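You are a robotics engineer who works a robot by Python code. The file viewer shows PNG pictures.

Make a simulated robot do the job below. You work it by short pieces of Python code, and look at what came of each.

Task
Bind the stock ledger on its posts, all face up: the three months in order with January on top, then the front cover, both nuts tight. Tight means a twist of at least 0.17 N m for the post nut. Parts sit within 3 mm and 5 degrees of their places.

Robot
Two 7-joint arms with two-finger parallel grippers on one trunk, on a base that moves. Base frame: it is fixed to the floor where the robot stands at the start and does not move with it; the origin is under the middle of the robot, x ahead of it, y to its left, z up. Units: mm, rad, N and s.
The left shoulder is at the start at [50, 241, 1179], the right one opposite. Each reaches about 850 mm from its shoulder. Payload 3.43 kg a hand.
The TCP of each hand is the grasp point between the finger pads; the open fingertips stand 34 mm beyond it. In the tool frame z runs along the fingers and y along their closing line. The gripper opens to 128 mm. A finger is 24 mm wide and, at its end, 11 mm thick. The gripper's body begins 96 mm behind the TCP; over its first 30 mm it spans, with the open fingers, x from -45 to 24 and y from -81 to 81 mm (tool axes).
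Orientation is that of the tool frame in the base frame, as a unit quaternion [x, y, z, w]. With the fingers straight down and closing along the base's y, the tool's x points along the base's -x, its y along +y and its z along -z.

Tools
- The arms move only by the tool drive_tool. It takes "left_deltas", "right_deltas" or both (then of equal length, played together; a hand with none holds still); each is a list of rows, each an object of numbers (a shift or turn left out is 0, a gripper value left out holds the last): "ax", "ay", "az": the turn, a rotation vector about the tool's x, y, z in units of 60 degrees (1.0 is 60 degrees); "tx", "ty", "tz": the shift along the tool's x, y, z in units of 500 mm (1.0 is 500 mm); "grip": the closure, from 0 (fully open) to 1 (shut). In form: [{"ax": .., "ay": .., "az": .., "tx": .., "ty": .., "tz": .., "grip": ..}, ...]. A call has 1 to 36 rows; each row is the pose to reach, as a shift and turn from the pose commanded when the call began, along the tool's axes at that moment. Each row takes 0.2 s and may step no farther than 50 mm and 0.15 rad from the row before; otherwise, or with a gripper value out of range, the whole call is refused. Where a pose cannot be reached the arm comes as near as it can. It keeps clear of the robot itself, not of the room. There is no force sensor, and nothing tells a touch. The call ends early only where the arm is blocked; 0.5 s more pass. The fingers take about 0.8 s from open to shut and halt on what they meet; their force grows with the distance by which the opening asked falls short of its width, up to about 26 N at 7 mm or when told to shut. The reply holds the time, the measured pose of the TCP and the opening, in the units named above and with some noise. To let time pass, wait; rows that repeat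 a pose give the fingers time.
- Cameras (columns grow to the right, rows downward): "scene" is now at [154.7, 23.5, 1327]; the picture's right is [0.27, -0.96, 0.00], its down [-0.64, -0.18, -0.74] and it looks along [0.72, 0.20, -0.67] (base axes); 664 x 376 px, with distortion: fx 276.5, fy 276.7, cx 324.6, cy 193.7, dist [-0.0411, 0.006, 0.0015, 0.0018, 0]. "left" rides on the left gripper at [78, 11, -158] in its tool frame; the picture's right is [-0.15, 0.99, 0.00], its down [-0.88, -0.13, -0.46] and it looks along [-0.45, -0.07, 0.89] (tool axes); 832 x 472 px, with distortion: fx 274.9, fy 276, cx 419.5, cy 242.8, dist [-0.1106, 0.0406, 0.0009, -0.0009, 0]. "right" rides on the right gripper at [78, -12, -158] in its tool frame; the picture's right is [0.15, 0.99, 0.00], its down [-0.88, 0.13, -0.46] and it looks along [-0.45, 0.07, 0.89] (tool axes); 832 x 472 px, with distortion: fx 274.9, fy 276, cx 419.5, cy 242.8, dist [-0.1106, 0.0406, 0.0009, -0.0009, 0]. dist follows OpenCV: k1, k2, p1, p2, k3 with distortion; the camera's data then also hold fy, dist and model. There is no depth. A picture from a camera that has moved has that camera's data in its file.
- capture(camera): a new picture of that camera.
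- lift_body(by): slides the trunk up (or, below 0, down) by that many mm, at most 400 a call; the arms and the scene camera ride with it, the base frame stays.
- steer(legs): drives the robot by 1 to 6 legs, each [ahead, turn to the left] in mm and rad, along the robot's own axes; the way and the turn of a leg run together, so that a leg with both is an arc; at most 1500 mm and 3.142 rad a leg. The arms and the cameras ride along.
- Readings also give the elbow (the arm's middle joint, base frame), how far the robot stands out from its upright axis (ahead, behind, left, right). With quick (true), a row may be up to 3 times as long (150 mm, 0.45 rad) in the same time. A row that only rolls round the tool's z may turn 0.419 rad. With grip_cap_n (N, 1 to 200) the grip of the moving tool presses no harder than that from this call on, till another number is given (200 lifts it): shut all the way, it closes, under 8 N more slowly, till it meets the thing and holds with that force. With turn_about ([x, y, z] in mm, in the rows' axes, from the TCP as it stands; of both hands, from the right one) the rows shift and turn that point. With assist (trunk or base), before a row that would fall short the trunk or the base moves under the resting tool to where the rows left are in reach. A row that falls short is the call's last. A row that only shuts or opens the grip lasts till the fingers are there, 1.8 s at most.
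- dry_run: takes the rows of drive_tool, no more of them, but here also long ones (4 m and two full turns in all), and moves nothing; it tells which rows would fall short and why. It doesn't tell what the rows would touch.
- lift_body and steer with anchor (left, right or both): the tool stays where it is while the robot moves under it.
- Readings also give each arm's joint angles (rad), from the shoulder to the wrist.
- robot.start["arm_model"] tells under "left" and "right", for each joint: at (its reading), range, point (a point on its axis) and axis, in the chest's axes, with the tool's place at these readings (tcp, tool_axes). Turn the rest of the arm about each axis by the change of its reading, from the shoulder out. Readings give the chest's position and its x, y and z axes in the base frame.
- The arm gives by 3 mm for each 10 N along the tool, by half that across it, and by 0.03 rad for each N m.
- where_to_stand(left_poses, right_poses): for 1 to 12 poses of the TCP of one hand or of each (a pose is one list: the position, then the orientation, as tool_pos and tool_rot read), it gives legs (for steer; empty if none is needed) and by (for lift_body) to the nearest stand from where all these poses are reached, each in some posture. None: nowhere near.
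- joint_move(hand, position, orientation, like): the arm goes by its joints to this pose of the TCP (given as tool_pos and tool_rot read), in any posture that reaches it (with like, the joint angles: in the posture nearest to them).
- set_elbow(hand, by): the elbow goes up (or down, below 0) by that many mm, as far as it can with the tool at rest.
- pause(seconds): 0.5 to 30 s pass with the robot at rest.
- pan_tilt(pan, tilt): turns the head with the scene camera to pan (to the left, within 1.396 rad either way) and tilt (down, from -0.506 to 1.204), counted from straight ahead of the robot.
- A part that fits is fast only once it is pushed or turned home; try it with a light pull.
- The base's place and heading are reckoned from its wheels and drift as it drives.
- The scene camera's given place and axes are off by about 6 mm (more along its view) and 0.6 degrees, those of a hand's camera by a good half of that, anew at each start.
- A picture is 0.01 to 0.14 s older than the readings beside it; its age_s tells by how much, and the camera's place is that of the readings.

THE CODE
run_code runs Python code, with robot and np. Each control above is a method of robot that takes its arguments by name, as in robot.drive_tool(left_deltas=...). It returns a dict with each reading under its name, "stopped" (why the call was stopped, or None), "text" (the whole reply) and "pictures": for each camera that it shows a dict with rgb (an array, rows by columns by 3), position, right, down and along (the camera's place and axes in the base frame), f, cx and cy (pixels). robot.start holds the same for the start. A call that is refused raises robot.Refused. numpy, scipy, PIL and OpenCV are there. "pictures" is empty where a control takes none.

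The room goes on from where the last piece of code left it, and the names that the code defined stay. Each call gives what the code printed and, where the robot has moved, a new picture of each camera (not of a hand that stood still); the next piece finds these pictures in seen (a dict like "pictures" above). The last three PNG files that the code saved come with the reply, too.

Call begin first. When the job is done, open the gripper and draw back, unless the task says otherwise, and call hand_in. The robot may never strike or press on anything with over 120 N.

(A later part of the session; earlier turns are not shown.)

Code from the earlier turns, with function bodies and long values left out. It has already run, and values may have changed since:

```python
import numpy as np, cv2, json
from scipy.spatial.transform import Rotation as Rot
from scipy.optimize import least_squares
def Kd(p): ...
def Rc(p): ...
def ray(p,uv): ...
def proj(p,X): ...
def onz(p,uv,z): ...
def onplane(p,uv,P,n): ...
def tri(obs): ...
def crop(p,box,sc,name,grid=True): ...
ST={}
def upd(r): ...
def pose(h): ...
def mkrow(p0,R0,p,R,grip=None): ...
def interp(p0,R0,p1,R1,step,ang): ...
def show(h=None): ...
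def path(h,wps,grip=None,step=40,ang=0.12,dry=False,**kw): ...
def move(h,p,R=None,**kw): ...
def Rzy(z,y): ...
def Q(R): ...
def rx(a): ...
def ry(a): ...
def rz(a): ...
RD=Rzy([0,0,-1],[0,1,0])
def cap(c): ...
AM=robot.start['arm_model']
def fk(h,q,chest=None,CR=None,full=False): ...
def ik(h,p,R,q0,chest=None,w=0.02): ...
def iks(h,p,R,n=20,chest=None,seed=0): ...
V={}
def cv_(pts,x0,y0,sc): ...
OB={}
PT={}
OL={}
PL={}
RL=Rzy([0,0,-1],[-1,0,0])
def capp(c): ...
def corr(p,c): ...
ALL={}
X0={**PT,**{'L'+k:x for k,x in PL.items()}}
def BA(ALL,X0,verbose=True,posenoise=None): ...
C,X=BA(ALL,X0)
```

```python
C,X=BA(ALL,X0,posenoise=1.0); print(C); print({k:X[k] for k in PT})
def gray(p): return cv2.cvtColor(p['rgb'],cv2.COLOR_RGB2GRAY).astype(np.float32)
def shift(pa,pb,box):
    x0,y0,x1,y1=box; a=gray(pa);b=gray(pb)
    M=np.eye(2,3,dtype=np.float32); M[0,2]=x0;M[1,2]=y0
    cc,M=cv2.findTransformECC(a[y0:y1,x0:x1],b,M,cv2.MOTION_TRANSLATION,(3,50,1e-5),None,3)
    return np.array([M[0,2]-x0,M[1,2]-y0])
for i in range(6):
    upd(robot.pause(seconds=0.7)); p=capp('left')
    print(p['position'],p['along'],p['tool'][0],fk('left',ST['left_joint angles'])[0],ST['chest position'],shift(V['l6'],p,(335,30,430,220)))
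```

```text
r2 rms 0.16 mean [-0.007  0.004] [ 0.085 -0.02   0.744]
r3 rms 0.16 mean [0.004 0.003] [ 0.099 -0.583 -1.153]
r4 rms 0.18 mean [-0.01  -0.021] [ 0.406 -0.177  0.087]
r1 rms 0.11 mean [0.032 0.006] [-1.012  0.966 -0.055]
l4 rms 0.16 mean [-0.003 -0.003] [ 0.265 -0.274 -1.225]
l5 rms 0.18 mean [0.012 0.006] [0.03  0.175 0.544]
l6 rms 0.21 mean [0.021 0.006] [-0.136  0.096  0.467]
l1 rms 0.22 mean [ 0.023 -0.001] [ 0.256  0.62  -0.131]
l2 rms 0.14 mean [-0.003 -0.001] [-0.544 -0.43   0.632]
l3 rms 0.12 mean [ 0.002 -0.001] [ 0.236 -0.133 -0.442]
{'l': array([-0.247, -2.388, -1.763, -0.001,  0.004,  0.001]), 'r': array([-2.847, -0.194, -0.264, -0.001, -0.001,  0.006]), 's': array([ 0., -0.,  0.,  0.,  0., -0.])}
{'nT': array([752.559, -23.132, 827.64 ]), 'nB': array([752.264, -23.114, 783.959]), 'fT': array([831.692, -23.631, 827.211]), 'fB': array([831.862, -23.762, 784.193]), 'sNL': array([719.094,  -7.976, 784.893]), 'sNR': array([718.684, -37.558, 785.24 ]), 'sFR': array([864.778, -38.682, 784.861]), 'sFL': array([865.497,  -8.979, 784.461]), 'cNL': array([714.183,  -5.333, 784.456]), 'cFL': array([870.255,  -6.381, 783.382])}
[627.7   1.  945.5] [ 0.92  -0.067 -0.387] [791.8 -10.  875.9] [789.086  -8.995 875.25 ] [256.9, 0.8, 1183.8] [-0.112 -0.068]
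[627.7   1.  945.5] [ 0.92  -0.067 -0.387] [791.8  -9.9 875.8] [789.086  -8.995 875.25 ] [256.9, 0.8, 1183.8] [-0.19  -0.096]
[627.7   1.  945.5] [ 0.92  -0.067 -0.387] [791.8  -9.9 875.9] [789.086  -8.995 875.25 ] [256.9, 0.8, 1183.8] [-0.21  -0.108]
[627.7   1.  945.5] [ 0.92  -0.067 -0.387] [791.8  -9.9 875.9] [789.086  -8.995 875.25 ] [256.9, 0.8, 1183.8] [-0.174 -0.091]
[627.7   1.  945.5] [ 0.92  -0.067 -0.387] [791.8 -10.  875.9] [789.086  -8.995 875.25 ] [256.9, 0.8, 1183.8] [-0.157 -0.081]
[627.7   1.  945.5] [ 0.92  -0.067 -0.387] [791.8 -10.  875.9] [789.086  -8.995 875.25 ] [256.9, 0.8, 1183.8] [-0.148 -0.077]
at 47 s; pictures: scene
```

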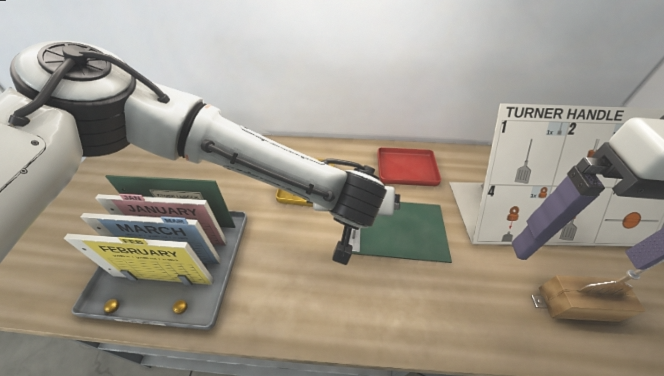

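```python
CAL={'left':C['l'].copy(),'right':C['r'].copy(),'scene':np.zeros(6)}
POST=np.array([X['nT'],X['fT']])
CMD={h:pose(h) for h in('left','right')}
def blend(h,g):
    p,R=CMD[h]; pm,Rm=pose(h)
    CMD[h]=(p+g*(pm-p),R@Rot.from_rotvec(g*Rot.from_matrix(R.T@Rm).as_rotvec()).as_matrix())
def err(h):
    p,R=CMD[h]; pm,Rm=pose(h); return pm-p,Rot.from_matrix(Rm@R.T).as_rotvec()
def path(h,wps,grip=None,step=40,ang=0.12,dry=False,g=0.25,hold=0,**kw):
    p0,R0=CMD[h]; L=[]; pc,Rcur=p0,R0
    for p,R in wps:
        R=Rcur if R is None else R; p=pc if p is None else p
        L+=interp(pc,Rcur,p,R,step,ang); pc,Rcur=np.array(p,float),R
    L+=[L[-1]]*hold
    if dry:
        if len(L)>36: L=[L[int(round(i))] for i in np.linspace(0,len(L)-1,36)]
        r=robot.dry_run(**{h+'_deltas':[mkrow(p0,R0,p,R) for p,R in L]}); print(r['text']); return r
    while L:
        c,L=L[:36],L[36:]
        r=upd(robot.drive_tool(**{h+'_deltas':[mkrow(p0,R0,p,R,grip) for p,R in c]},**kw))
        if r['stopped']: print('STOPPED',r['stopped']); CMD[h]=pose(h); return r
        p0,R0=c[-1]; CMD[h]=c[-1]
    e=err(h)
    if np.linalg.norm(e[0])>5 or np.linalg.norm(e[1])>0.02: print('OFF',e,r['text'][:300])
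    blend(h,g)
    return r
def move(h,p,R=None,**kw): return path(h,[(p,R)],**kw)
def rel(h,d,rv=None,about=None,**kw):
    p,R=CMD[h]; d=np.array(d,float); kw.setdefault('g',0)
    if rv is None: return move(h,p+d,R,**kw)
    Rr=Rot.from_rotvec(rv).as_matrix(); a=p if about is None else np.array(about,float)
    return move(h,a+Rr@(p-a)+d,Rr@R,**kw)
def grip(h,w=None,shut=False,**kw):
    gv=1.0 if shut else float(np.clip(1-w/128,0,1))
    r=upd(robot.drive_tool(**{h+'_deltas':[dict(grip=gv)]},**kw)); print(h,'grip width',ST[h+'_grip_width'],r['stopped']); return r
def cc(c):
    p=capp(c); q=corr(p,CAL[c]); return q
r=path('left',[([760,30,1000],ry(-15)@RD),([720,150,1080],rz(40)@RD)]); show('left'); print(err('left'))
pr=cc('right'); upd(robot.pan_tilt(pan=-0.5,tilt=0.8)); ps=cc('scene')
crop(pr,(150,120,450,330),3.5,'a.png'); crop(ps,(280,60,600,330),3.5,'b.png')
```

```text
left [ 717.1  150.1 1078.4] z [-0.001 -0.003 -1.   ] y [-0.64   0.769 -0.001] w 127.8 q [1.965, 0.613, -1.689, 1.679, 1.904, -1.644, 1.758] el [557.0, 403.5, 1285.5]
clock 49.8 stopped None chest [260.0, 0.5, 1185.5] base [260.5, -3.6, -0.002]
(array([-2.175,  0.075, -1.2  ]), array([-0.002,  0.001, -0.003]))
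at 51 s; pictures: scene, left, a.png, b.png
```

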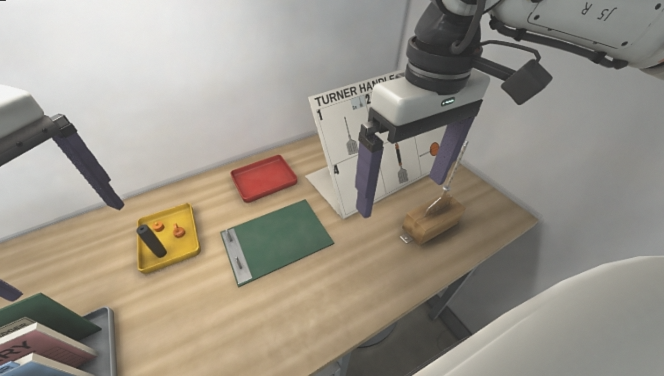

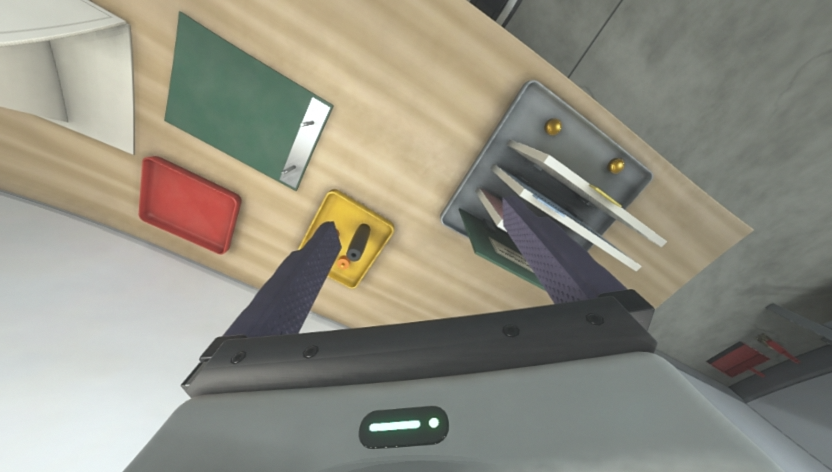

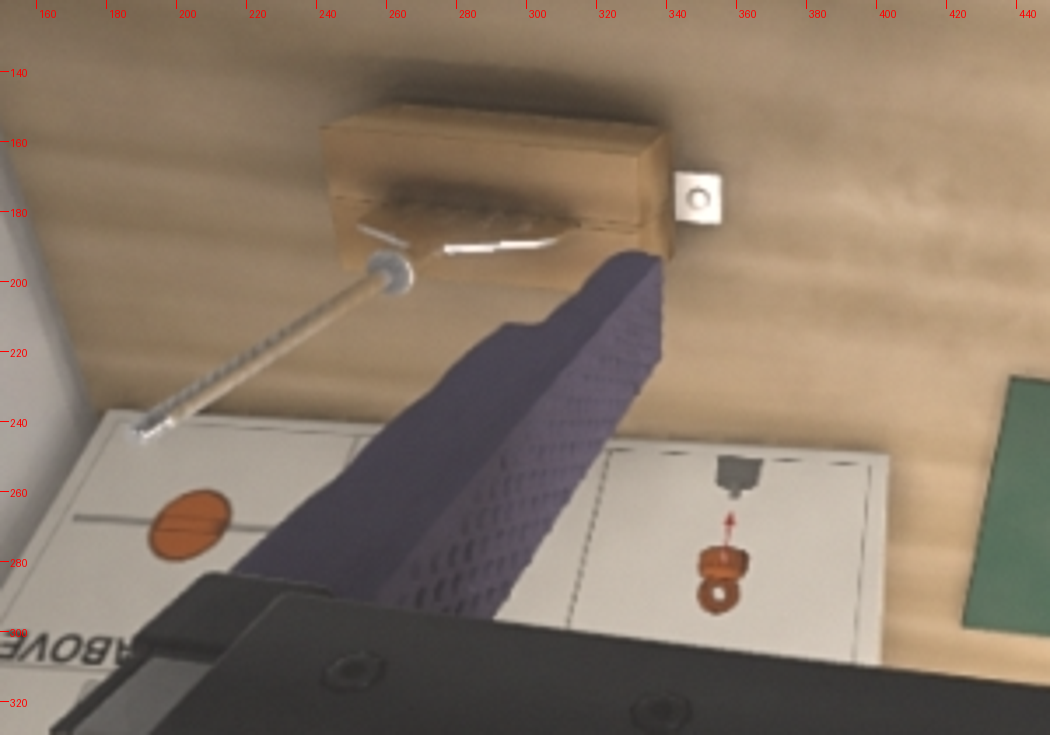

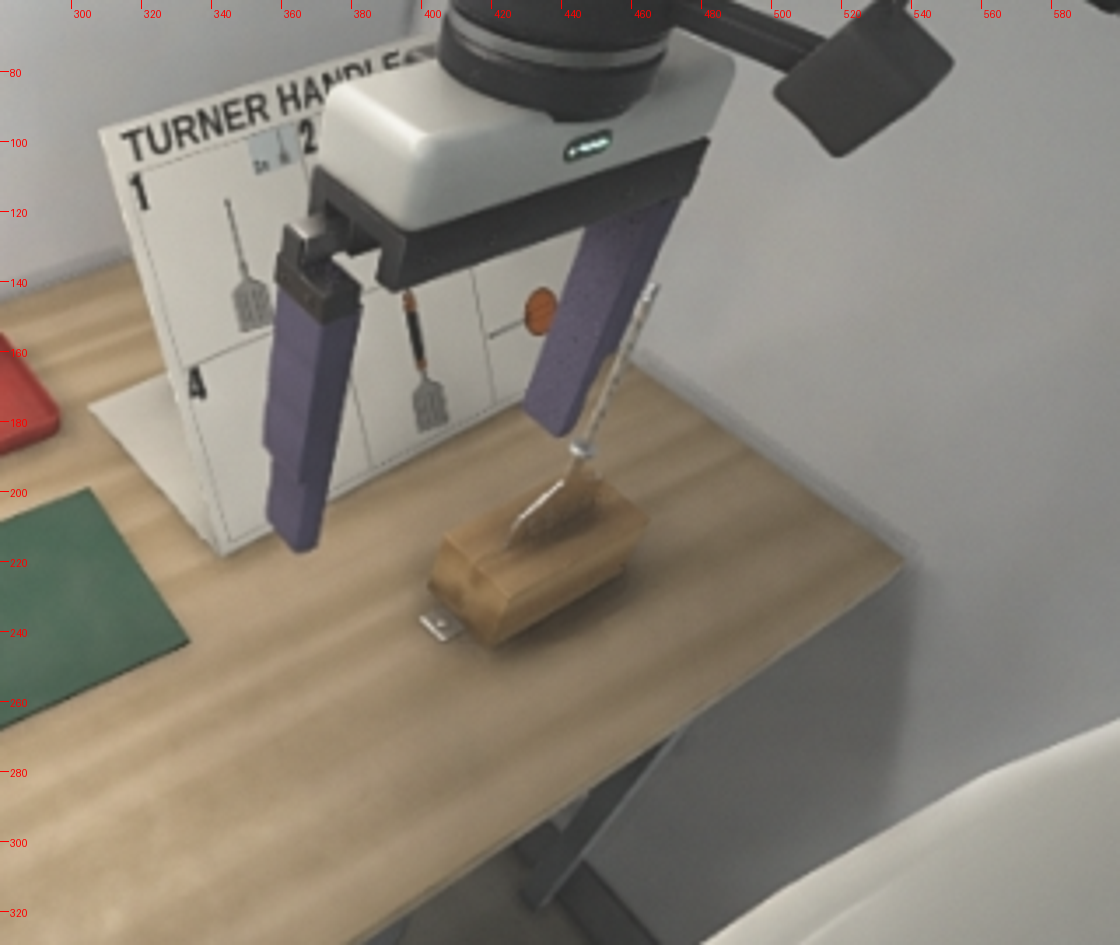

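```python
a=cv_(dict(tip=(138,432),col=(391,273),jt=(638,155),jb=(667,130),tab=(698,198),card=(889,455)),150,120,3.5)
b=cv_(dict(tip=(655,287),col=(582,450),jt=(507,602),jb=(496,649),tab=(440,624),card=(222,557)),280,60,3.5)
for k in a: print(k,tri([(pr,a[k]),(ps,b[k])]))
print('ledger R corners',onz(pr,(150+1010/3.5,120+376/3.5),784),onz(pr,(150+962/3.5,120+627/3.5),784))
def Sframe(u,w):
    u=np.array(u,float);u/=np.linalg.norm(u);w=np.array(w,float);w-=u*(u@w);w/=np.linalg.norm(w);return np.array([u,np.cross(w,u),w]).T
PSI=40
GL=(np.array([55,-95,0.]),Rzy([-1,0,0],[0,0,1]))
GR=(np.array([-62,-188,0.]),Rzy([np.cos(np.radians(PSI)),np.sin(np.radians(PSI)),0],[0,0,1]))
def tool_of(S,G): return S[0]+S[1]@G[0],S[1]@G[1]
al=np.radians(70)
SH=(np.array([620,60,925.]),Sframe([0,np.sin(al),np.cos(al)],[-1,0,0]))
TH=11
def SF(dz,th=TH): return (POST.mean(0)+[0,0,dz],rx(-th))
print(tool_of(SH,GL),tool_of(SH,GR),tool_of(SF(5),GR))
ph,Rh=tool_of(SH,GR); pf,Rf=tool_of(SF(5),GR)
r=path('right',[(ph-80*Rh[:,2],Rh),(ph,Rh),(pf+[-60,40,120],Rf),(pf+[0,0,40],Rf),(pf-[0,0,15],Rf)],dry=True)
for q in iks('right',pf,Rf,12): print(q)
```

```text
tip (array([ 633.749, -453.557, 1046.837]), [0.4, 0.4])
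col (array([ 640.887, -463.814,  920.801]), [0.1, 0.1])
jt (array([ 611.131, -402.891,  843.042]), [0.5, 0.5])
jb (array([ 608.012, -404.345,  796.361]), [1.3, 1.3])
tab (array([ 640.835, -390.171,  790.148]), [1.8, 1.8])
card (array([ 758.691, -290.248,  792.71 ]), [2.0, 2.0])
ledger R corners [ 709.87  -235.303  784.   ] [ 867.243 -235.937  784.   ]
(array([ 620.   ,   79.191, 1033.082]), array([[ 0.   , -1.   ,  0.   ],
       [-0.342,  0.   , -0.94 ],
       [ 0.94 ,  0.   , -0.342]])) (array([ 620.   ,  -62.561, 1080.457]), array([[ 0.   , -1.   ,  0.   ],
       [-0.342,  0.   ,  0.94 ],
       [-0.94 ,  0.   , -0.342]])) (array([ 730.125, -207.928,  868.297]), array([[-0.643,  0.   ,  0.766],
       [ 0.752,  0.191,  0.631],
       [-0.146,  0.982, -0.123]]))
right hand would fall short: row 10, 11, 12, 13, 14, 15, 16, 17, 18, 19, 20, 21, 22, 23, 24, 25, 26, 27, 36 (row 10: joint 6, 7 at its end (1 is at the shoulder); short by 7.0 mm and 0.087 rad; another posture of the arm reaches the last pose; with assist the robot looks for a place from which the rows are in reach)
(np.float64(0.6348966293856835), array([ 0.437,  1.201, -1.257,  1.878, -1.964, -0.464, -1.945]), array([ 368.647, -523.424, 1070.457]))
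(np.float64(0.6348964726153636), array([ 0.485,  1.206, -1.316,  1.878, -1.937, -0.482, -1.96 ]), array([ 372.591, -523.973, 1073.965]))
(np.float64(0.6348688896430517), array([ 0.875,  1.209, -1.787,  1.878, -1.772, -0.618, -2.036]), array([ 403.719, -524.366, 1100.06 ]))
(np.float64(0.5759810193772845), array([ 1.04 ,  1.189, -1.99 ,  1.878, -1.712, -0.682, -2.055]), array([ 418.364, -522.293, 1111.433]))
(np.float64(0.02001509492441267), array([ 1.454,  1.033, -2.546,  1.878,  1.614,  0.928,  1.07 ]), array([ 473.613, -502.118, 1149.362]))
(np.float64(0.020000491745854276), array([-0.266,  0.698, -0.16 ,  1.878, -0.993,  0.372,  2.982]), array([ 264.415, -437.563,  949.106]))
(np.float64(0.02000018116532054), array([-0.189,  0.896, -0.374,  1.878,  2.842, -0.239, -0.729]), array([ 289.114, -478.422,  986.108]))
at 51 s; pictures: scene
```

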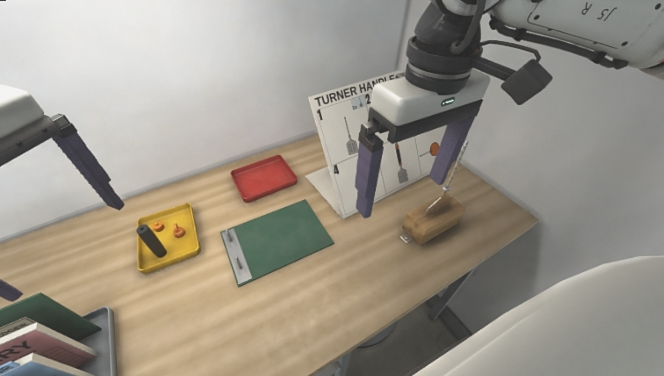

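```python
def simpath(h,q,wps,start=None,verbose=True,n=None):
    q=np.array(q,float); pc,Rcur=start if start else fk(h,q); rg=np.array(AM[h]['range']); worst=9;me=0
    for p,R in wps:
        for pp,RR in interp(pc,Rcur,p,R,40,0.12):
            q,e,a,pts=ik(h,pp,RR,q,w=0.01); worst=min(worst,np.min(q-rg[:,0]),np.min(rg[:,1]-q)); me=max(me,e,a*200)
        pc,Rcur=np.array(p,float),R
        if verbose: print('  q',q,'elbow',pts[3].round(),'err',round(me,1),'margin',round(worst,2))
    return q,worst,me
qf=np.array([0.875,1.209,-1.787,1.878,-1.772,-0.618,-2.036])
for name,S in dict(a70=SH,
   tilt30=(np.array([650,40,960.]),ry(30)@SH[1]),
   tilt30y=(np.array([690,20,960.]),rz(-20)@ry(30)@SH[1]),
   yaw=(np.array([660,40,925.]),rz(-25)@SH[1])).items():
    ph,Rh=tool_of(S,GR); pl,Rl_=tool_of(S,GL); print(name,'R',ph,Rh[:,2],'L',pl,Rl_[:,2])
    simpath('right',qf,[(pf+[-60,40,120],Rf),(ph,Rh),(ph-80*Rh[:,2],Rh)])
    for q in iks('left',pl,Rl_,10)[:3]: print('   L',q)
```

```text
a70 R [ 620.     -62.561 1080.457] [ 0.     0.94  -0.342] L [ 620.      79.191 1033.082] [ 0.    -0.94  -0.342]
  q [ 0.965  1.46  -1.722  2.403 -1.248 -0.488 -2.575] elbow [ 351. -547. 1152.] err 0.0 margin 0.11
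  q [ 2.295  0.973 -2.546  2.184 -2.842 -0.564 -1.971] elbow [ 457. -491. 1295.] err 4.6 margin 0.02
  q [ 2.237  1.098 -2.546  2.01  -2.842 -0.881 -2.013] elbow [ 437. -512. 1266.] err 40.6 margin 0.02
   L (np.float64(0.35311840898753744), array([ 1.831,  1.193, -2.129,  2.16 , -0.257,  0.578, -1.616]), array([ 440.414,  522.592, 1208.689]))
   L (np.float64(0.35311803960993293), array([ 0.293,  0.701, -0.199,  2.16 , -1.313,  1.296, -0.794]), array([399.576, 437.719, 961.873]))
   L (np.float64(0.35311576359045116), array([ 0.296,  0.709, -0.205,  2.16 , -1.308,  1.287, -0.796]), array([399.602, 439.699, 963.638]))
tilt30 R [ 727.728  -82.561 1094.63 ] [-0.171  0.94  -0.296] L [ 704.041   59.191 1053.602] [-0.171 -0.94  -0.296]
  q [ 0.965  1.46  -1.722  2.403 -1.248 -0.488 -2.575] elbow [ 351. -547. 1152.] err 0.0 margin 0.11
  q [ 2.07   0.721 -2.411  1.551 -2.842 -1.098 -1.382] elbow [ 528. -436. 1288.] err 0.0 margin 0.02
  q [ 2.147  0.772 -2.528  1.4   -2.842 -1.334 -1.377] elbow [ 510. -450. 1297.] err 0.0 margin 0.02
   L (np.float64(0.40423900404264757), array([ 0.645,  0.409, -0.27 ,  1.667, -1.314,  1.603, -0.401]), array([499.063, 358.912, 968.209]))
   L (np.float64(0.3927213253157922), array([ 0.642,  0.398, -0.258,  1.667, -1.325,  1.614, -0.398]), array([499.117, 355.931, 966.666]))
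   L (np.float64(0.24427819540202877), array([ 1.952,  0.77 , -2.321,  1.667,  0.222,  0.949, -1.41 ]), array([ 532.763,  445.66 , 1259.334]))
tilt30y R [ 721.123 -121.754 1094.63 ] [ 0.161  0.942 -0.296] L [ 747.346   19.551 1053.602] [-0.482 -0.825 -0.296]
  q [ 0.965  1.46  -1.722  2.403 -1.248 -0.488 -2.575] elbow [ 351. -547. 1152.] err 0.0 margin 0.11
  q [ 2.269  0.998 -2.546  1.896 -2.842 -0.704 -1.348] elbow [ 455. -496. 1287.] err 0.3 margin 0.02
  q [ 2.228  1.12  -2.546  1.733 -2.842 -0.998 -1.383] elbow [ 433. -516. 1261.] err 30.7 margin 0.02
   L (np.float64(0.08139171709514059), array([ 1.842,  0.267, -2.484,  1.001,  0.436,  1.529, -1.515]), array([ 606.511,  310.212, 1251.191]))
   L (np.float64(0.0200019305592678), array([ 0.985,  0.089, -0.266,  1.001, -1.454,  1.987, -0.73 ]), array([ 579.307,  262.535, 1030.69 ]))
yaw R [ 608.204  -71.078 1080.457] [ 0.397  0.852 -0.342] L [ 668.111   57.393 1033.082] [-0.397 -0.852 -0.342]
  q [ 0.965  1.46  -1.722  2.403 -1.248 -0.488 -2.575] elbow [ 351. -547. 1152.] err 0.0 margin 0.11
  q [ 2.334  1.211 -2.546  2.493 -2.842 -0.03  -1.904] elbow [ 406. -528. 1256.] err 11.8 margin 0.02
  q [ 2.19   1.53  -2.546  2.493 -2.842 -0.205 -2.169] elbow [ 337. -550. 1186.] err 53.4 margin 0.02
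   L (np.float64(0.6321144240665819), array([ 1.042,  0.743, -1.028,  1.584, -0.778,  1.375, -1.323]), array([ 523.884,  437.605, 1073.511]))
   L (np.float64(0.4295518389255064), array([ 1.798,  0.737, -2.136,  1.584, -0.037,  1.143, -1.872]), array([ 548.727,  436.101, 1229.411]))
   L (np.float64(0.15515078220873568), array([ 0.672,  0.315, -0.274,  1.584, -1.311,  1.852, -1.05 ]), array([510.751, 331.462, 965.53 ]))
at 51 s; pictures: none, as the robot has not moved
```

```python
qf2=ik('right',pf,Rf,[0.875,1.209,-1.787,1.878,1.37,0.618,1.1],w=0.005)[0]; print(qf2)
SR=(np.array([657.5,460,861.]),Sframe([0,0,1],[-1,-0.031,0]))
pg,Rg=tool_of(SR,GL); print(pg)
for name,S in dict(a70=SH,tilt30=(np.array([610,40,960.]),ry(30)@SH[1])).items():
    ph,Rh=tool_of(S,GR); pl,Rl_=tool_of(S,GL); print(name,'R',ph,Rh[:,2],'L',pl,Rl_[:,2])
    simpath('right',qf2,[(pf+[-20,60,120],Rf),(ph,Rh),(ph-80*Rh[:,2],Rh)])
    print(' left')
    simpath('left',ST['left_joint angles'],[(pg+[0,0,150],Rg),(pg,Rg),(pg+[0,0,190],Rg),(pl,Rl_),(pl-80*Rl_[:,2],Rl_),(np.array([760,150,1050]),RL),(np.array([790,50,900]),RL)])
```

```text
[ 0.875  1.209 -1.788  1.878  1.369  0.619  1.105]
[660.444 365.046 916.   ]
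a70 R [ 620.     -62.561 1080.457] [ 0.     0.94  -0.342] L [ 620.      79.191 1033.082] [ 0.    -0.94  -0.342]
  q [ 1.067  1.317 -1.733  2.312  2.096  0.477  0.442] elbow [ 392. -536. 1136.] err 0.0 margin 0.2
  q [ 2.081  1.117 -2.249  2.192 -0.13   0.554  1.568] elbow [ 445. -513. 1248.] err 0.0 margin 0.2
  q [ 2.251  1.341 -2.314  2.123 -0.259  0.852  1.694] elbow [ 383. -540. 1228.] err 0.0 margin 0.2
 left
  q [ 2.08   1.247 -1.793  1.894  1.807 -1.768  2.258] elbow [ 416.  529. 1239.] err 0.0 margin 0.24
  q [ 1.815  1.283 -1.964  1.963  1.574 -1.398  2.272] elbow [ 416.  533. 1204.] err 0.0 margin 0.24
  q [ 2.143  1.209 -1.755  1.835  1.862 -1.857  2.255] elbow [ 422.  524. 1252.] err 0.0 margin 0.15
  q [ 1.487  1.238 -1.734  2.16   2.641 -0.626  1.74 ] elbow [ 431.  527. 1172.] err 0.0 margin 0.15
  q [ 1.534  1.431 -1.685  2.092  2.717 -0.899  1.688] elbow [ 375.  545. 1181.] err 0.0 margin 0.15
  q [ 2.012  0.523 -1.893  1.522  1.954 -1.505  2.499] elbow [ 565.  379. 1298.] err 0.0 margin 0.15
  q [ 1.711  0.19  -1.971  1.249  1.83  -1.267  2.565] elbow [ 617.  281. 1221.] err 0.0 margin 0.15
tilt30 R [ 687.728  -82.561 1094.63 ] [-0.171  0.94  -0.296] L [ 664.041   59.191 1053.602] [-0.171 -0.94  -0.296]
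  q [ 1.067  1.317 -1.733  2.312  2.096  0.477  0.442] elbow [ 392. -536. 1136.] err 0.0 margin 0.2
  q [ 1.996  0.904 -2.217  1.739  0.071  0.984  1.914] elbow [ 500. -475. 1259.] err 0.0 margin 0.2
  q [ 2.061  1.002 -2.25   1.598  0.024  1.224  1.952] elbow [ 473. -494. 1259.] err 0.0 margin 0.2
 left
  q [ 2.08   1.247 -1.793  1.894  1.807 -1.768  2.258] elbow [ 416.  529. 1239.] err 0.0 margin 0.24
  q [ 1.815  1.283 -1.964  1.963  1.574 -1.398  2.272] elbow [ 416.  533. 1204.] err 0.0 margin 0.24
  q [ 2.143  1.209 -1.755  1.835  1.862 -1.857  2.255] elbow [ 422.  524. 1252.] err 0.0 margin 0.15
  q [ 1.477  1.004 -1.651  1.844  2.775 -0.889  2.187] elbow [ 494.  491. 1167.] err 0.0 margin 0.09
  q [ 1.516  1.127 -1.621  1.736  2.814 -1.128  2.16 ] elbow [ 463.  512. 1176.] err 0.0 margin 0.05
  q [ 2.018  0.521 -1.903  1.522  1.961 -1.499  2.496] elbow [ 565.  378. 1300.] err 0.0 margin 0.05
  q [ 1.716  0.188 -1.98   1.249  1.838 -1.261  2.563] elbow [ 617.  280. 1222.] err 0.0 margin 0.05
at 51 s; pictures: none, as the robot has not moved
```

```python
upd(robot.pan_tilt(pan=0.0,tilt=0.85))
r=move('left',pg+[0,0,130],Rg); show('left')
r=move('right',[620,-170,1040],RD); show('right')
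p=np.array([620,-170,1040.])
wps=[(p,rz(-90)@RD),(p,rz(-180)@RD),(p,rz(-270)@RD)]
r=path('right',wps,dry=True)
```

```text
left [ 660.   365.  1047.4] z [ 0.001 -0.001 -1.   ] y [-0.999 -0.034 -0.001] w 127.8 q [2.051, 1.26, -1.815, 1.918, 1.778, -1.724, 2.264] el [413.9, 531.1, 1234.7]
clock 54.6 stopped None chest [260.1, 0.3, 1185.1] base [260.5, -3.6, -0.002]
right [ 620.3 -166.8 1043.1] z [-0.002 -0.01  -1.   ] y [ 0.004  1.    -0.01 ] w 128.0 q [1.873, 0.796, -1.581, 2.112, -1.285, 1.648, -1.817] el [529.9, -447.5, 1253.7]
clock 55.6 stopped None chest [259.9, 0.2, 1185.2] base [260.5, -3.5, -0.002]
right hand would fall short: row 25, 26, 27, 28, 29, 30, 31, 32, 33, 34, 35, 36 (row 25: joint 6, 7 at its end (1 is at the shoulder); short by 1.0 mm and 1.78 rad; another posture of the arm reaches the last pose; with assist the robot looks for a place from which the rows are in reach)
at 56 s; pictures: scene, right, left
```

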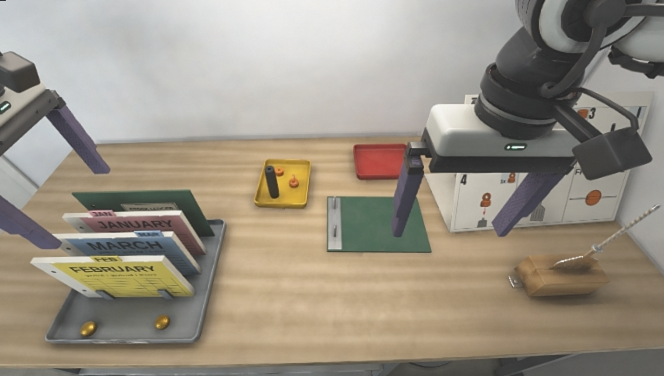

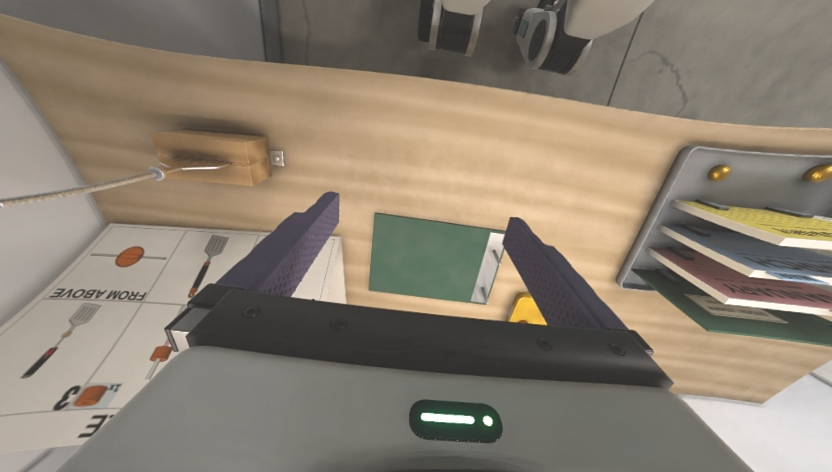

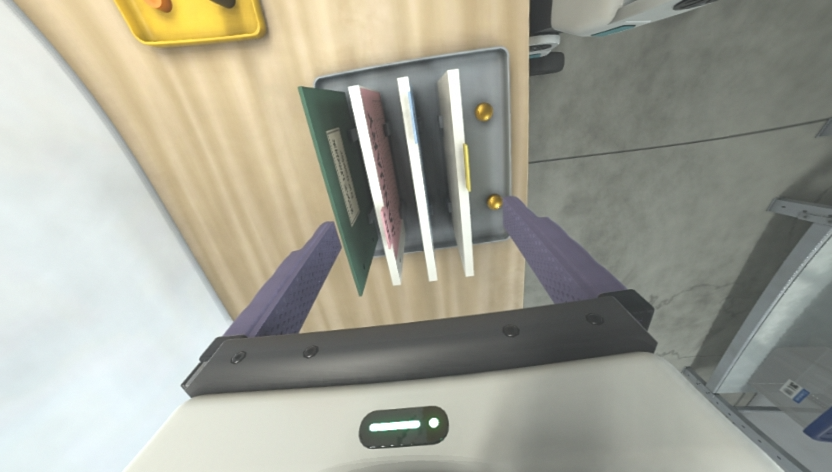

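```python
r=move('right',p,rz(-130)@RD,ang=0.14); show('right')
r=move('right',p,rz(-250)@RD,dry=True)
ph,Rh=tool_of(SH,GR)
r=path('right',[(p,rz(-250)@RD),(ph-90*Rh[:,2],Rh)],dry=True)
```

```text
right [ 622.1 -168.4 1039.4] z [-0.003  0.001 -1.   ] y [ 0.765 -0.643 -0.003] w 128.0 q [2.049, 0.792, -1.787, 2.112, -1.216, 1.513, 0.398] el [515.6, -451.7, 1286.5]
clock 59.4 stopped None chest [258.1, 1.0, 1183.5] base [260.5, -3.6, -0.002]
every row is in reach
every row is in reach
at 59 s; pictures: scene, right
```

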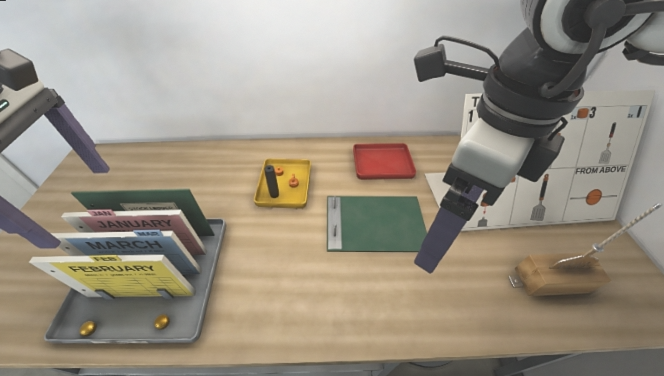

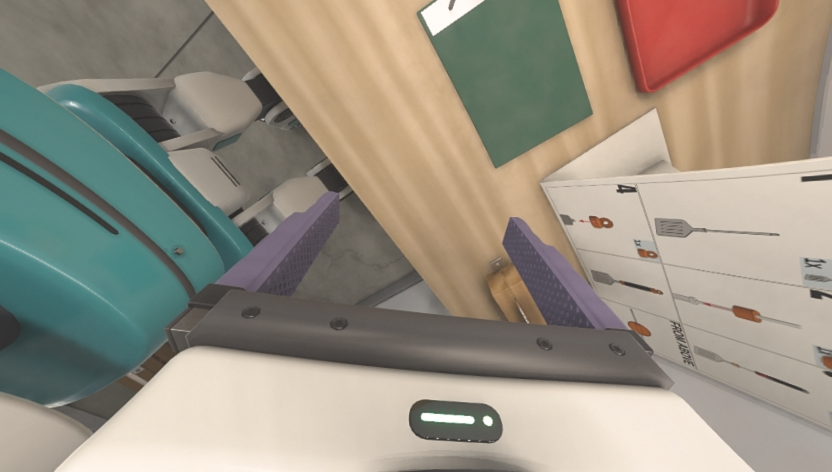

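```python
r=move('right',p,rz(-250)@RD,ang=0.14)
r=move('right',ph-70*Rh[:,2],Rh,grip=1-40/128); show('right')
r=move('right',ph,Rh); show('right')
r=path('right',[(pf+[-20,60,130],Rf),(pf+[0,0,50],Rf)],dry=True)
```

```text
right [ 621.1 -129.6 1103.7] z [-0.002  0.94  -0.341] y [-1.    -0.002  0.002] w 39.8 q [1.803, 1.358, -1.822, 2.121, -0.394, 0.855, 1.826] el [392.4, -539.0, 1198.3]
clock 65.3 stopped None chest [258.2, 1.0, 1183.6] base [260.5, -3.6, -0.002]
right [ 621.   -60.4 1080.1] z [-0.003  0.939 -0.343] y [-1.    -0.001  0.004] w 39.8 q [1.784, 1.171, -1.892, 2.18, -0.407, 0.599, 1.829] el [439.3, -520.7, 1206.1]
clock 66.2 stopped None chest [259.7, -0.7, 1182.1] base [260.5, -3.6, -0.002]
every row is in reach
at 66 s; pictures: scene, right
```

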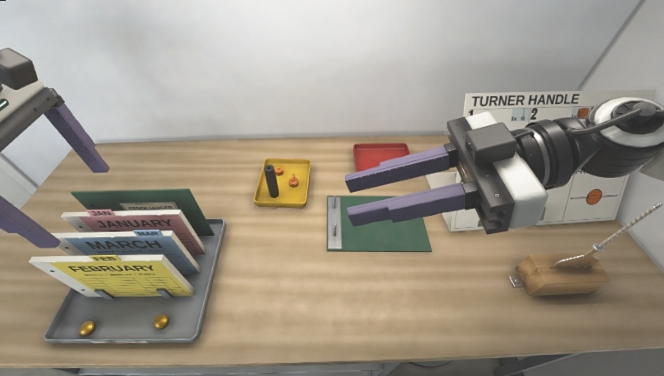

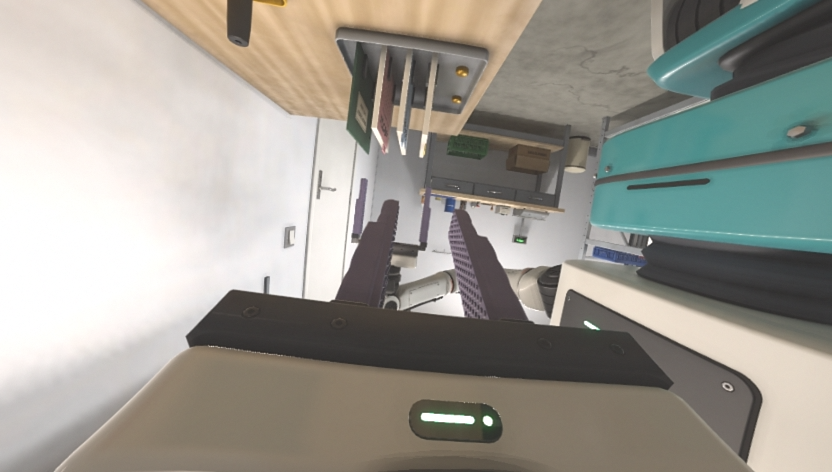

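```python
# camera pose in the tool frame (average of stored views)
def mount(h,views):
    ps=[];Rs=[]
    for v in views:
        p,R=v['tool']; ps.append(R.T@(v['position']-p)); Rs.append(R.T@Rc(v))
    return np.mean(ps,0),Rot.from_matrix(np.array(Rs)).mean().as_matrix()
def nominal(h):
    sg=1 if h=='left' else -1
    r=np.array([-0.1475*sg,0.9890,0.0]);a=np.array([-0.4500,-0.0672*sg,0.8905]);r/=np.linalg.norm(r);a-=r*(a@r);a/=np.linalg.norm(a)
    return np.array([78.2,11.5*sg,-158.2]),np.array([r,np.cross(a,r),a]).T
def intool(p,h):
    t,R=nominal(h); q=dict(p); q['position']=t; q['right'],q['down'],q['along']=R.T; return corr(q,CAL[h])
pt=intool(seen['right'],'right')
for uv in [(230,290),(628,333),(187,338),(671,383)]: print(onplane(pt,uv,[24,0,0],np.array([1,0,0.])))
r=path('right',[(pf+[-20,60,130],Rf),(pf+[0,0,50],Rf)]); show('right'); print(err('right'))
upd(robot.pan_tilt(pan=-0.3,tilt=0.9))
```

```text
[ 24.    -62.015 -96.793]
[ 24.     62.262 -96.997]
[  24.     -61.206 -115.064]
[  24.      61.641 -114.926]
right [ 730.5 -207.6  913.8] z [ 0.766  0.633 -0.115] y [-0.006  0.186  0.982] w 39.8 q [0.452, 1.283, -1.192, 2.004, 1.286, 0.394, 1.14] el [358.6, -532.5, 1091.5]
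clock 70.5 stopped None chest [260.2, 0.2, 1185.0] base [260.5, -3.6, -0.002]
(array([ 0.281,  0.246, -3.373]), array([ 0.003, -0.005,  0.001]))
at 72 s; pictures: scene, right
```

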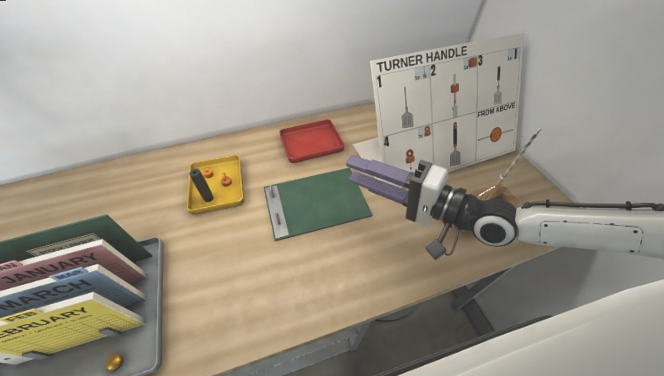

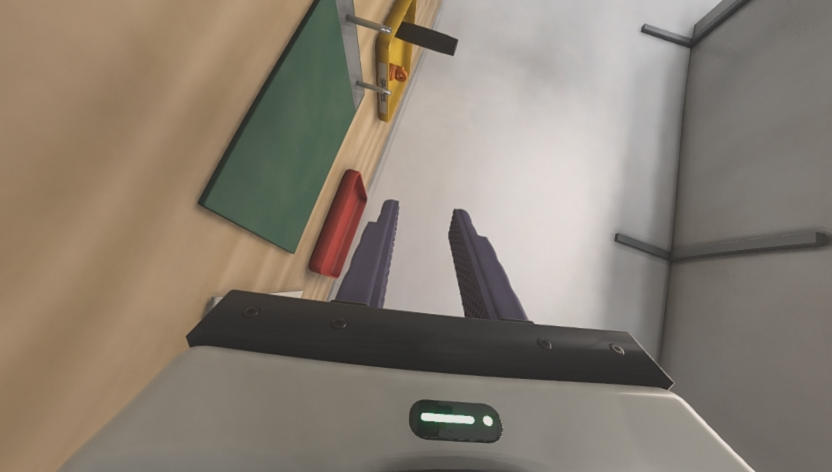

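```python
r=path('right',[(pf+[-20,60,130],Rf),(ph,Rh),(ph-75*Rh[:,2],Rh)]); show('right')
upd(robot.pan_tilt(pan=0.1,tilt=0.85))
for k in X:
    if k[0]=='L': print(k,X[k])
grip('left',32)
r=move('left',pg+[0,0,75],Rg); show('left'); print(err('left'))
pl=cc('left'); 
def mark(p,pts,box,sc,name):
    from PIL import ImageDraw
    im=crop(p,box,sc,name); d=ImageDraw.Draw(im)
    for u,v in proj(p,pts):
        x=(u-box[0]+.5)*sc;y=(v-box[1]+.5)*sc; d.line([x-5,y,x+5,y],fill=(255,0,255)); d.line([x,y-5,x,y+5],fill=(255,0,255))
    im.save(name)
mark(pl,[X[k] for k in X if k[0]=='L'],(280,20,560,330),3,'a.png')
```

```text
right [ 617.7 -131.4 1106.3] z [-0.     0.938 -0.346] y [-1.    -0.002 -0.003] w 39.8 q [1.728, 1.384, -1.724, 2.136, -0.428, 0.874, 1.859] el [385.3, -541.6, 1191.4]
clock 76.4 stopped None chest [258.9, -0.7, 1182.4] base [260.5, -3.5, -0.002]
LcH [744.343 464.038 904.971]
LcL [746.455 482.273 941.408]
LfBL [606.546 475.182 786.675]
LfH [607.6   460.42  897.462]
LfLb [616.383 475.611 931.532]
LfLf [607.733 475.931 928.85 ]
LfRb [623.284 256.496 930.044]
LfRf [613.657 256.57  930.38 ]
LjH [696.636 463.233 898.078]
LjLb [705.968 478.365 931.087]
LjLf [696.66  478.191 930.916]
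LjRb [712.249 260.118 931.662]
LjRf [703.441 259.607 930.514]
LmH [652.291 461.902 897.068]
LmLb [661.197 477.005 931.313]
LmLf [651.991 476.832 930.65 ]
LmRb [667.728 258.384 930.779]
LmRf [658.657 258.038 930.301]
LnutR [561.055 303.551 795.469]
left grip width 31.9 None
left [658.9 367.6 989.8] z [-0.003  0.003 -1.   ] y [-0.999 -0.034  0.003] w 31.9 q [1.936, 1.292, -1.864, 1.96, 1.682, -1.592, 2.26] el [410.0, 532.0, 1216.1]
clock 80.1 stopped None chest [259.7, 0.2, 1186.5] base [260.5, -3.6, -0.002]
(array([-1.158,  1.916, -0.9  ]), array([0.002, 0.002, 0.002]))
at 80 s; pictures: scene, right, left, a.png
```

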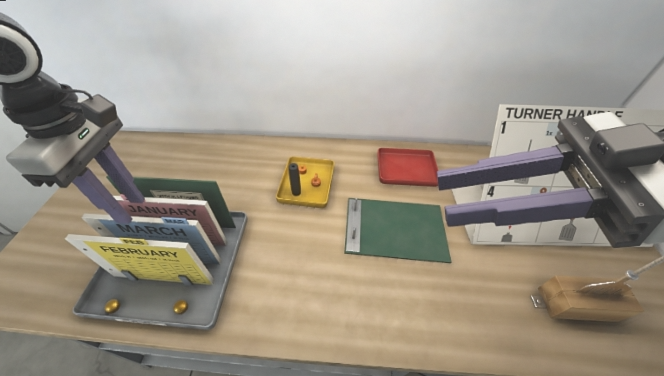

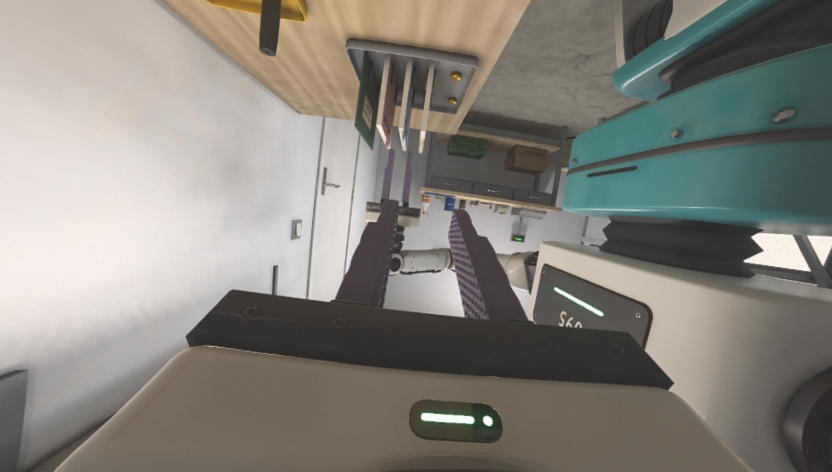

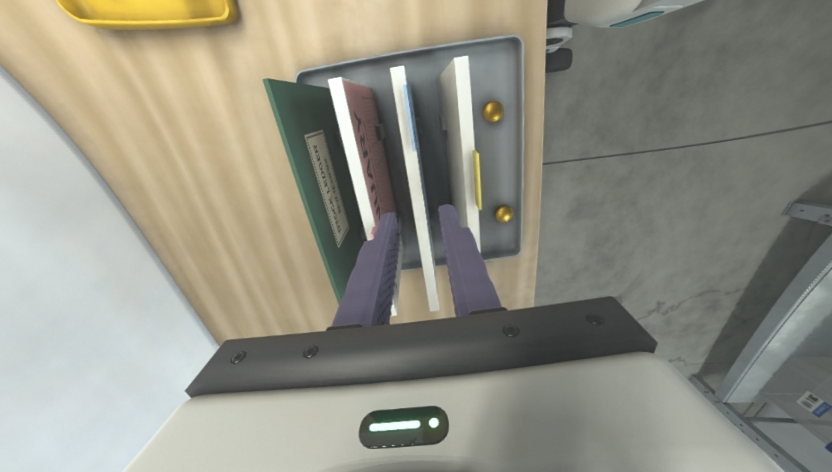

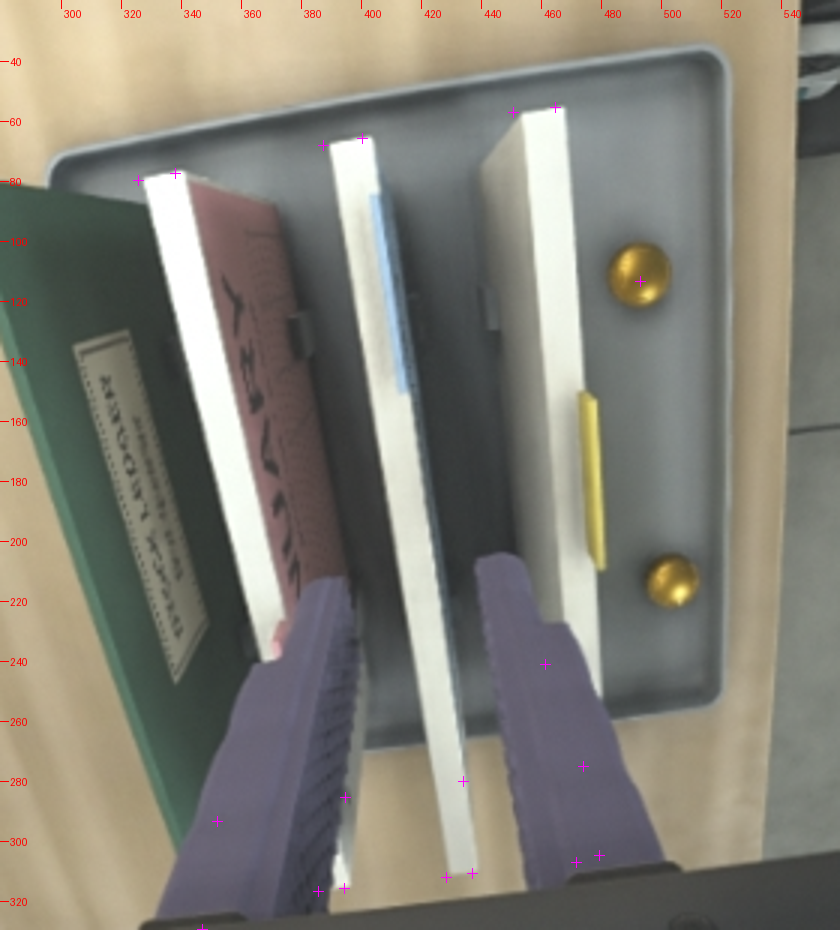

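```python
pt=intool(pl,'left')
a=cv_(dict(Rb=(330,145),Rf=(375,137),Lb=(452,876),Lf=(477,872)),280,20,3)
T={k:onz(pt,uv,990-930.5) for k,uv in a.items()}; print(T)
for uv in [(348,578),(476,558)]: print('finger',onz(pt,(280+uv[0]/3-.5,20+uv[1]/3-.5),34))
```

```text
{'Rb': array([108.267,  -4.455,  59.5  ]), 'Rf': array([108.312,   6.129,  59.5  ]), 'Lb': array([-109.513,   -4.563,   59.5  ]), 'Lf': array([-109.066,    4.131,   59.5  ])}
finger [ 11.354 -16.002  34.   ]
finger [11.84  16.122 34.   ]
at 80 s; pictures: none, as the robot has not moved
```

```python
r=rel('left',[0,0,-75],step=20); show('left'); print(err('left'))
grip('left',shut=True)
r=rel('left',[0,0,45],step=10); show('left')
pl=cc('left')
```

```text
left [660.5 367.4 918.5] z [-0.003  0.003 -1.   ] y [-0.999 -0.034  0.003] w 31.9 q [1.777, 1.283, -1.918, 1.957, 1.566, -1.414, 2.269] el [414.8, 532.4, 1201.0]
clock 81.3 stopped None chest [259.7, 0.3, 1186.4] base [260.5, -3.6, -0.002]
(array([0.442, 1.716, 2.8  ]), array([0.002, 0.002, 0.002]))
left grip width 9.7 None
left [661.7 363.6 963.4] z [-0.     0.003 -1.   ] y [-1.    -0.031 -0.   ] w 9.7 q [1.934, 1.279, -1.937, 1.96, 1.656, -1.518, 2.265] el [415.9, 533.0, 1214.1]
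clock 83.5 stopped None chest [259.2, 0.6, 1182.7] base [260.5, -3.6, -0.002]
at 83 s; pictures: scene, left
```

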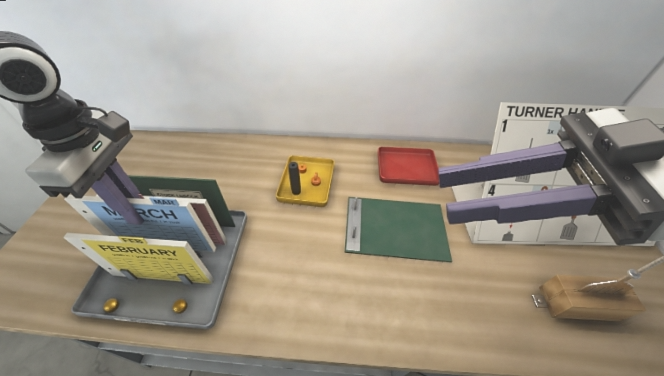

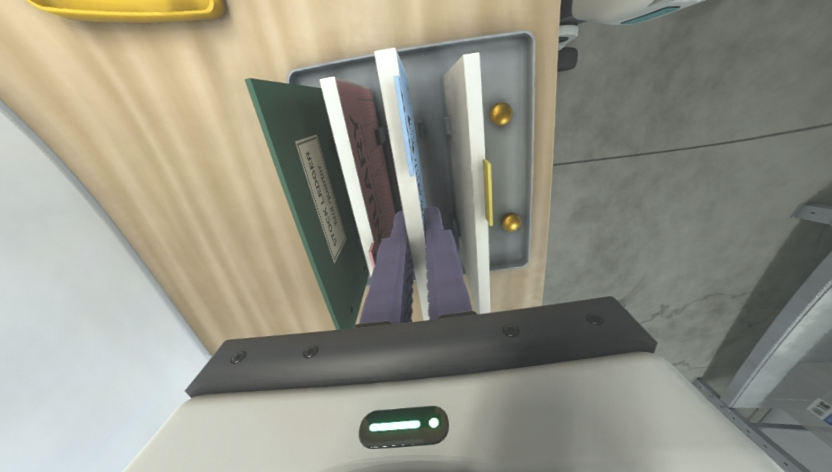

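```python
plh,Rlh=tool_of(SH,GL)
p0,R0=CMD['left']
wps=[([p0[0],p0[1],1100],R0),([p0[0]-10,200,1100],rx(-20)@R0),(plh+[0,45,20],Rlh),(plh,Rlh)]
r=path('left',wps,dry=True)
if 'every row' in r['text']:
    r=path('left',wps,step=30,ang=0.1); show(); print(err('left'),err('right'))
    upd(robot.pan_tilt(pan=0.0,tilt=0.9))
```

```text
every row is in reach
left [ 622.    77.9 1034.3] z [-0.005 -0.938 -0.347] y [-1.     0.003  0.005] w 9.7 q [1.484, 1.23, -1.719, 2.149, 2.634, -0.639, 1.758] el [430.8, 525.3, 1170.6]
right [ 617.7 -131.4 1106.5] z [-0.002  0.938 -0.347] y [-1.    -0.002 -0.002] w 39.8 q [1.721, 1.382, -1.728, 2.135, -0.426, 0.873, 1.85] el [384.1, -542.5, 1195.5]
clock 88.4 stopped None chest [258.0, -0.2, 1184.3] base [260.5, -3.6, -0.002]
(array([ 1.5  , -0.968,  0.914]), array([ 0.004,  0.003, -0.002])) (array([-1.725,  1.228,  0.344]), array([-0.004, -0.001,  0.002]))
at 89 s; pictures: scene, left
```

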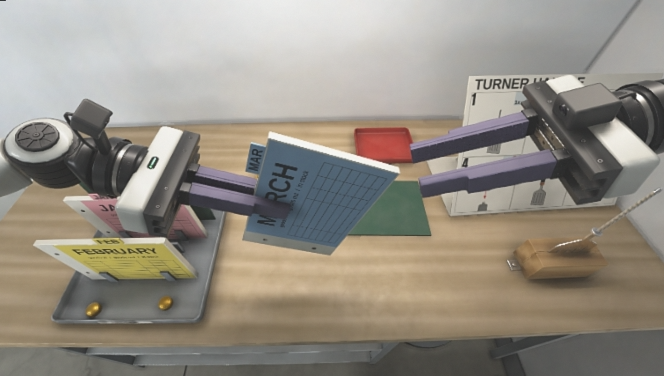

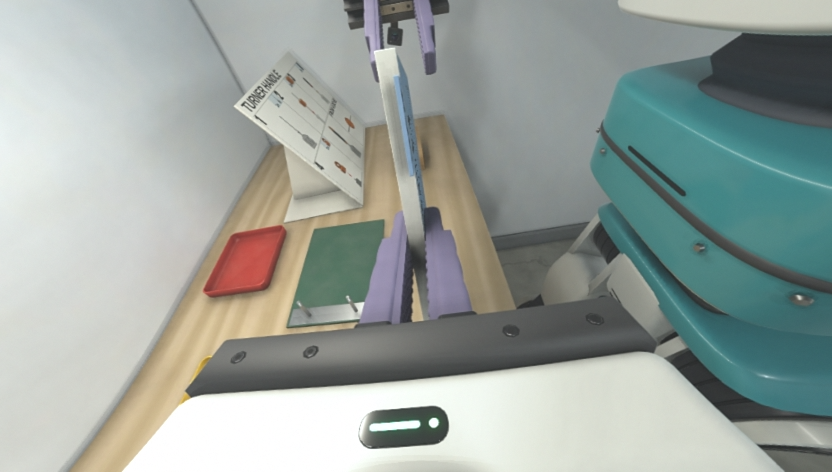

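```python
r=move('right',ph-45*Rh[:,2],Rh,step=20)
pr=cc('right'); ps=cc('scene')
def sheet_pts(S,t=10,U=71,v0=-205,v1=15):
    L=[[u,v,w] for u in(-U,U) for v in(v0,v1) for w in(-t/2,t/2)]+[[40,0,t/2],[-40,0,t/2]]
    return S[0]+np.array(L)@S[1].T
mark(pr,sheet_pts(SH),(300,0,540,330),3,'a.png'); mark(ps,sheet_pts(SH),(220,110,480,270),4,'b.png')
```

```text
at 90 s; pictures: scene, right, a.png, b.png
```

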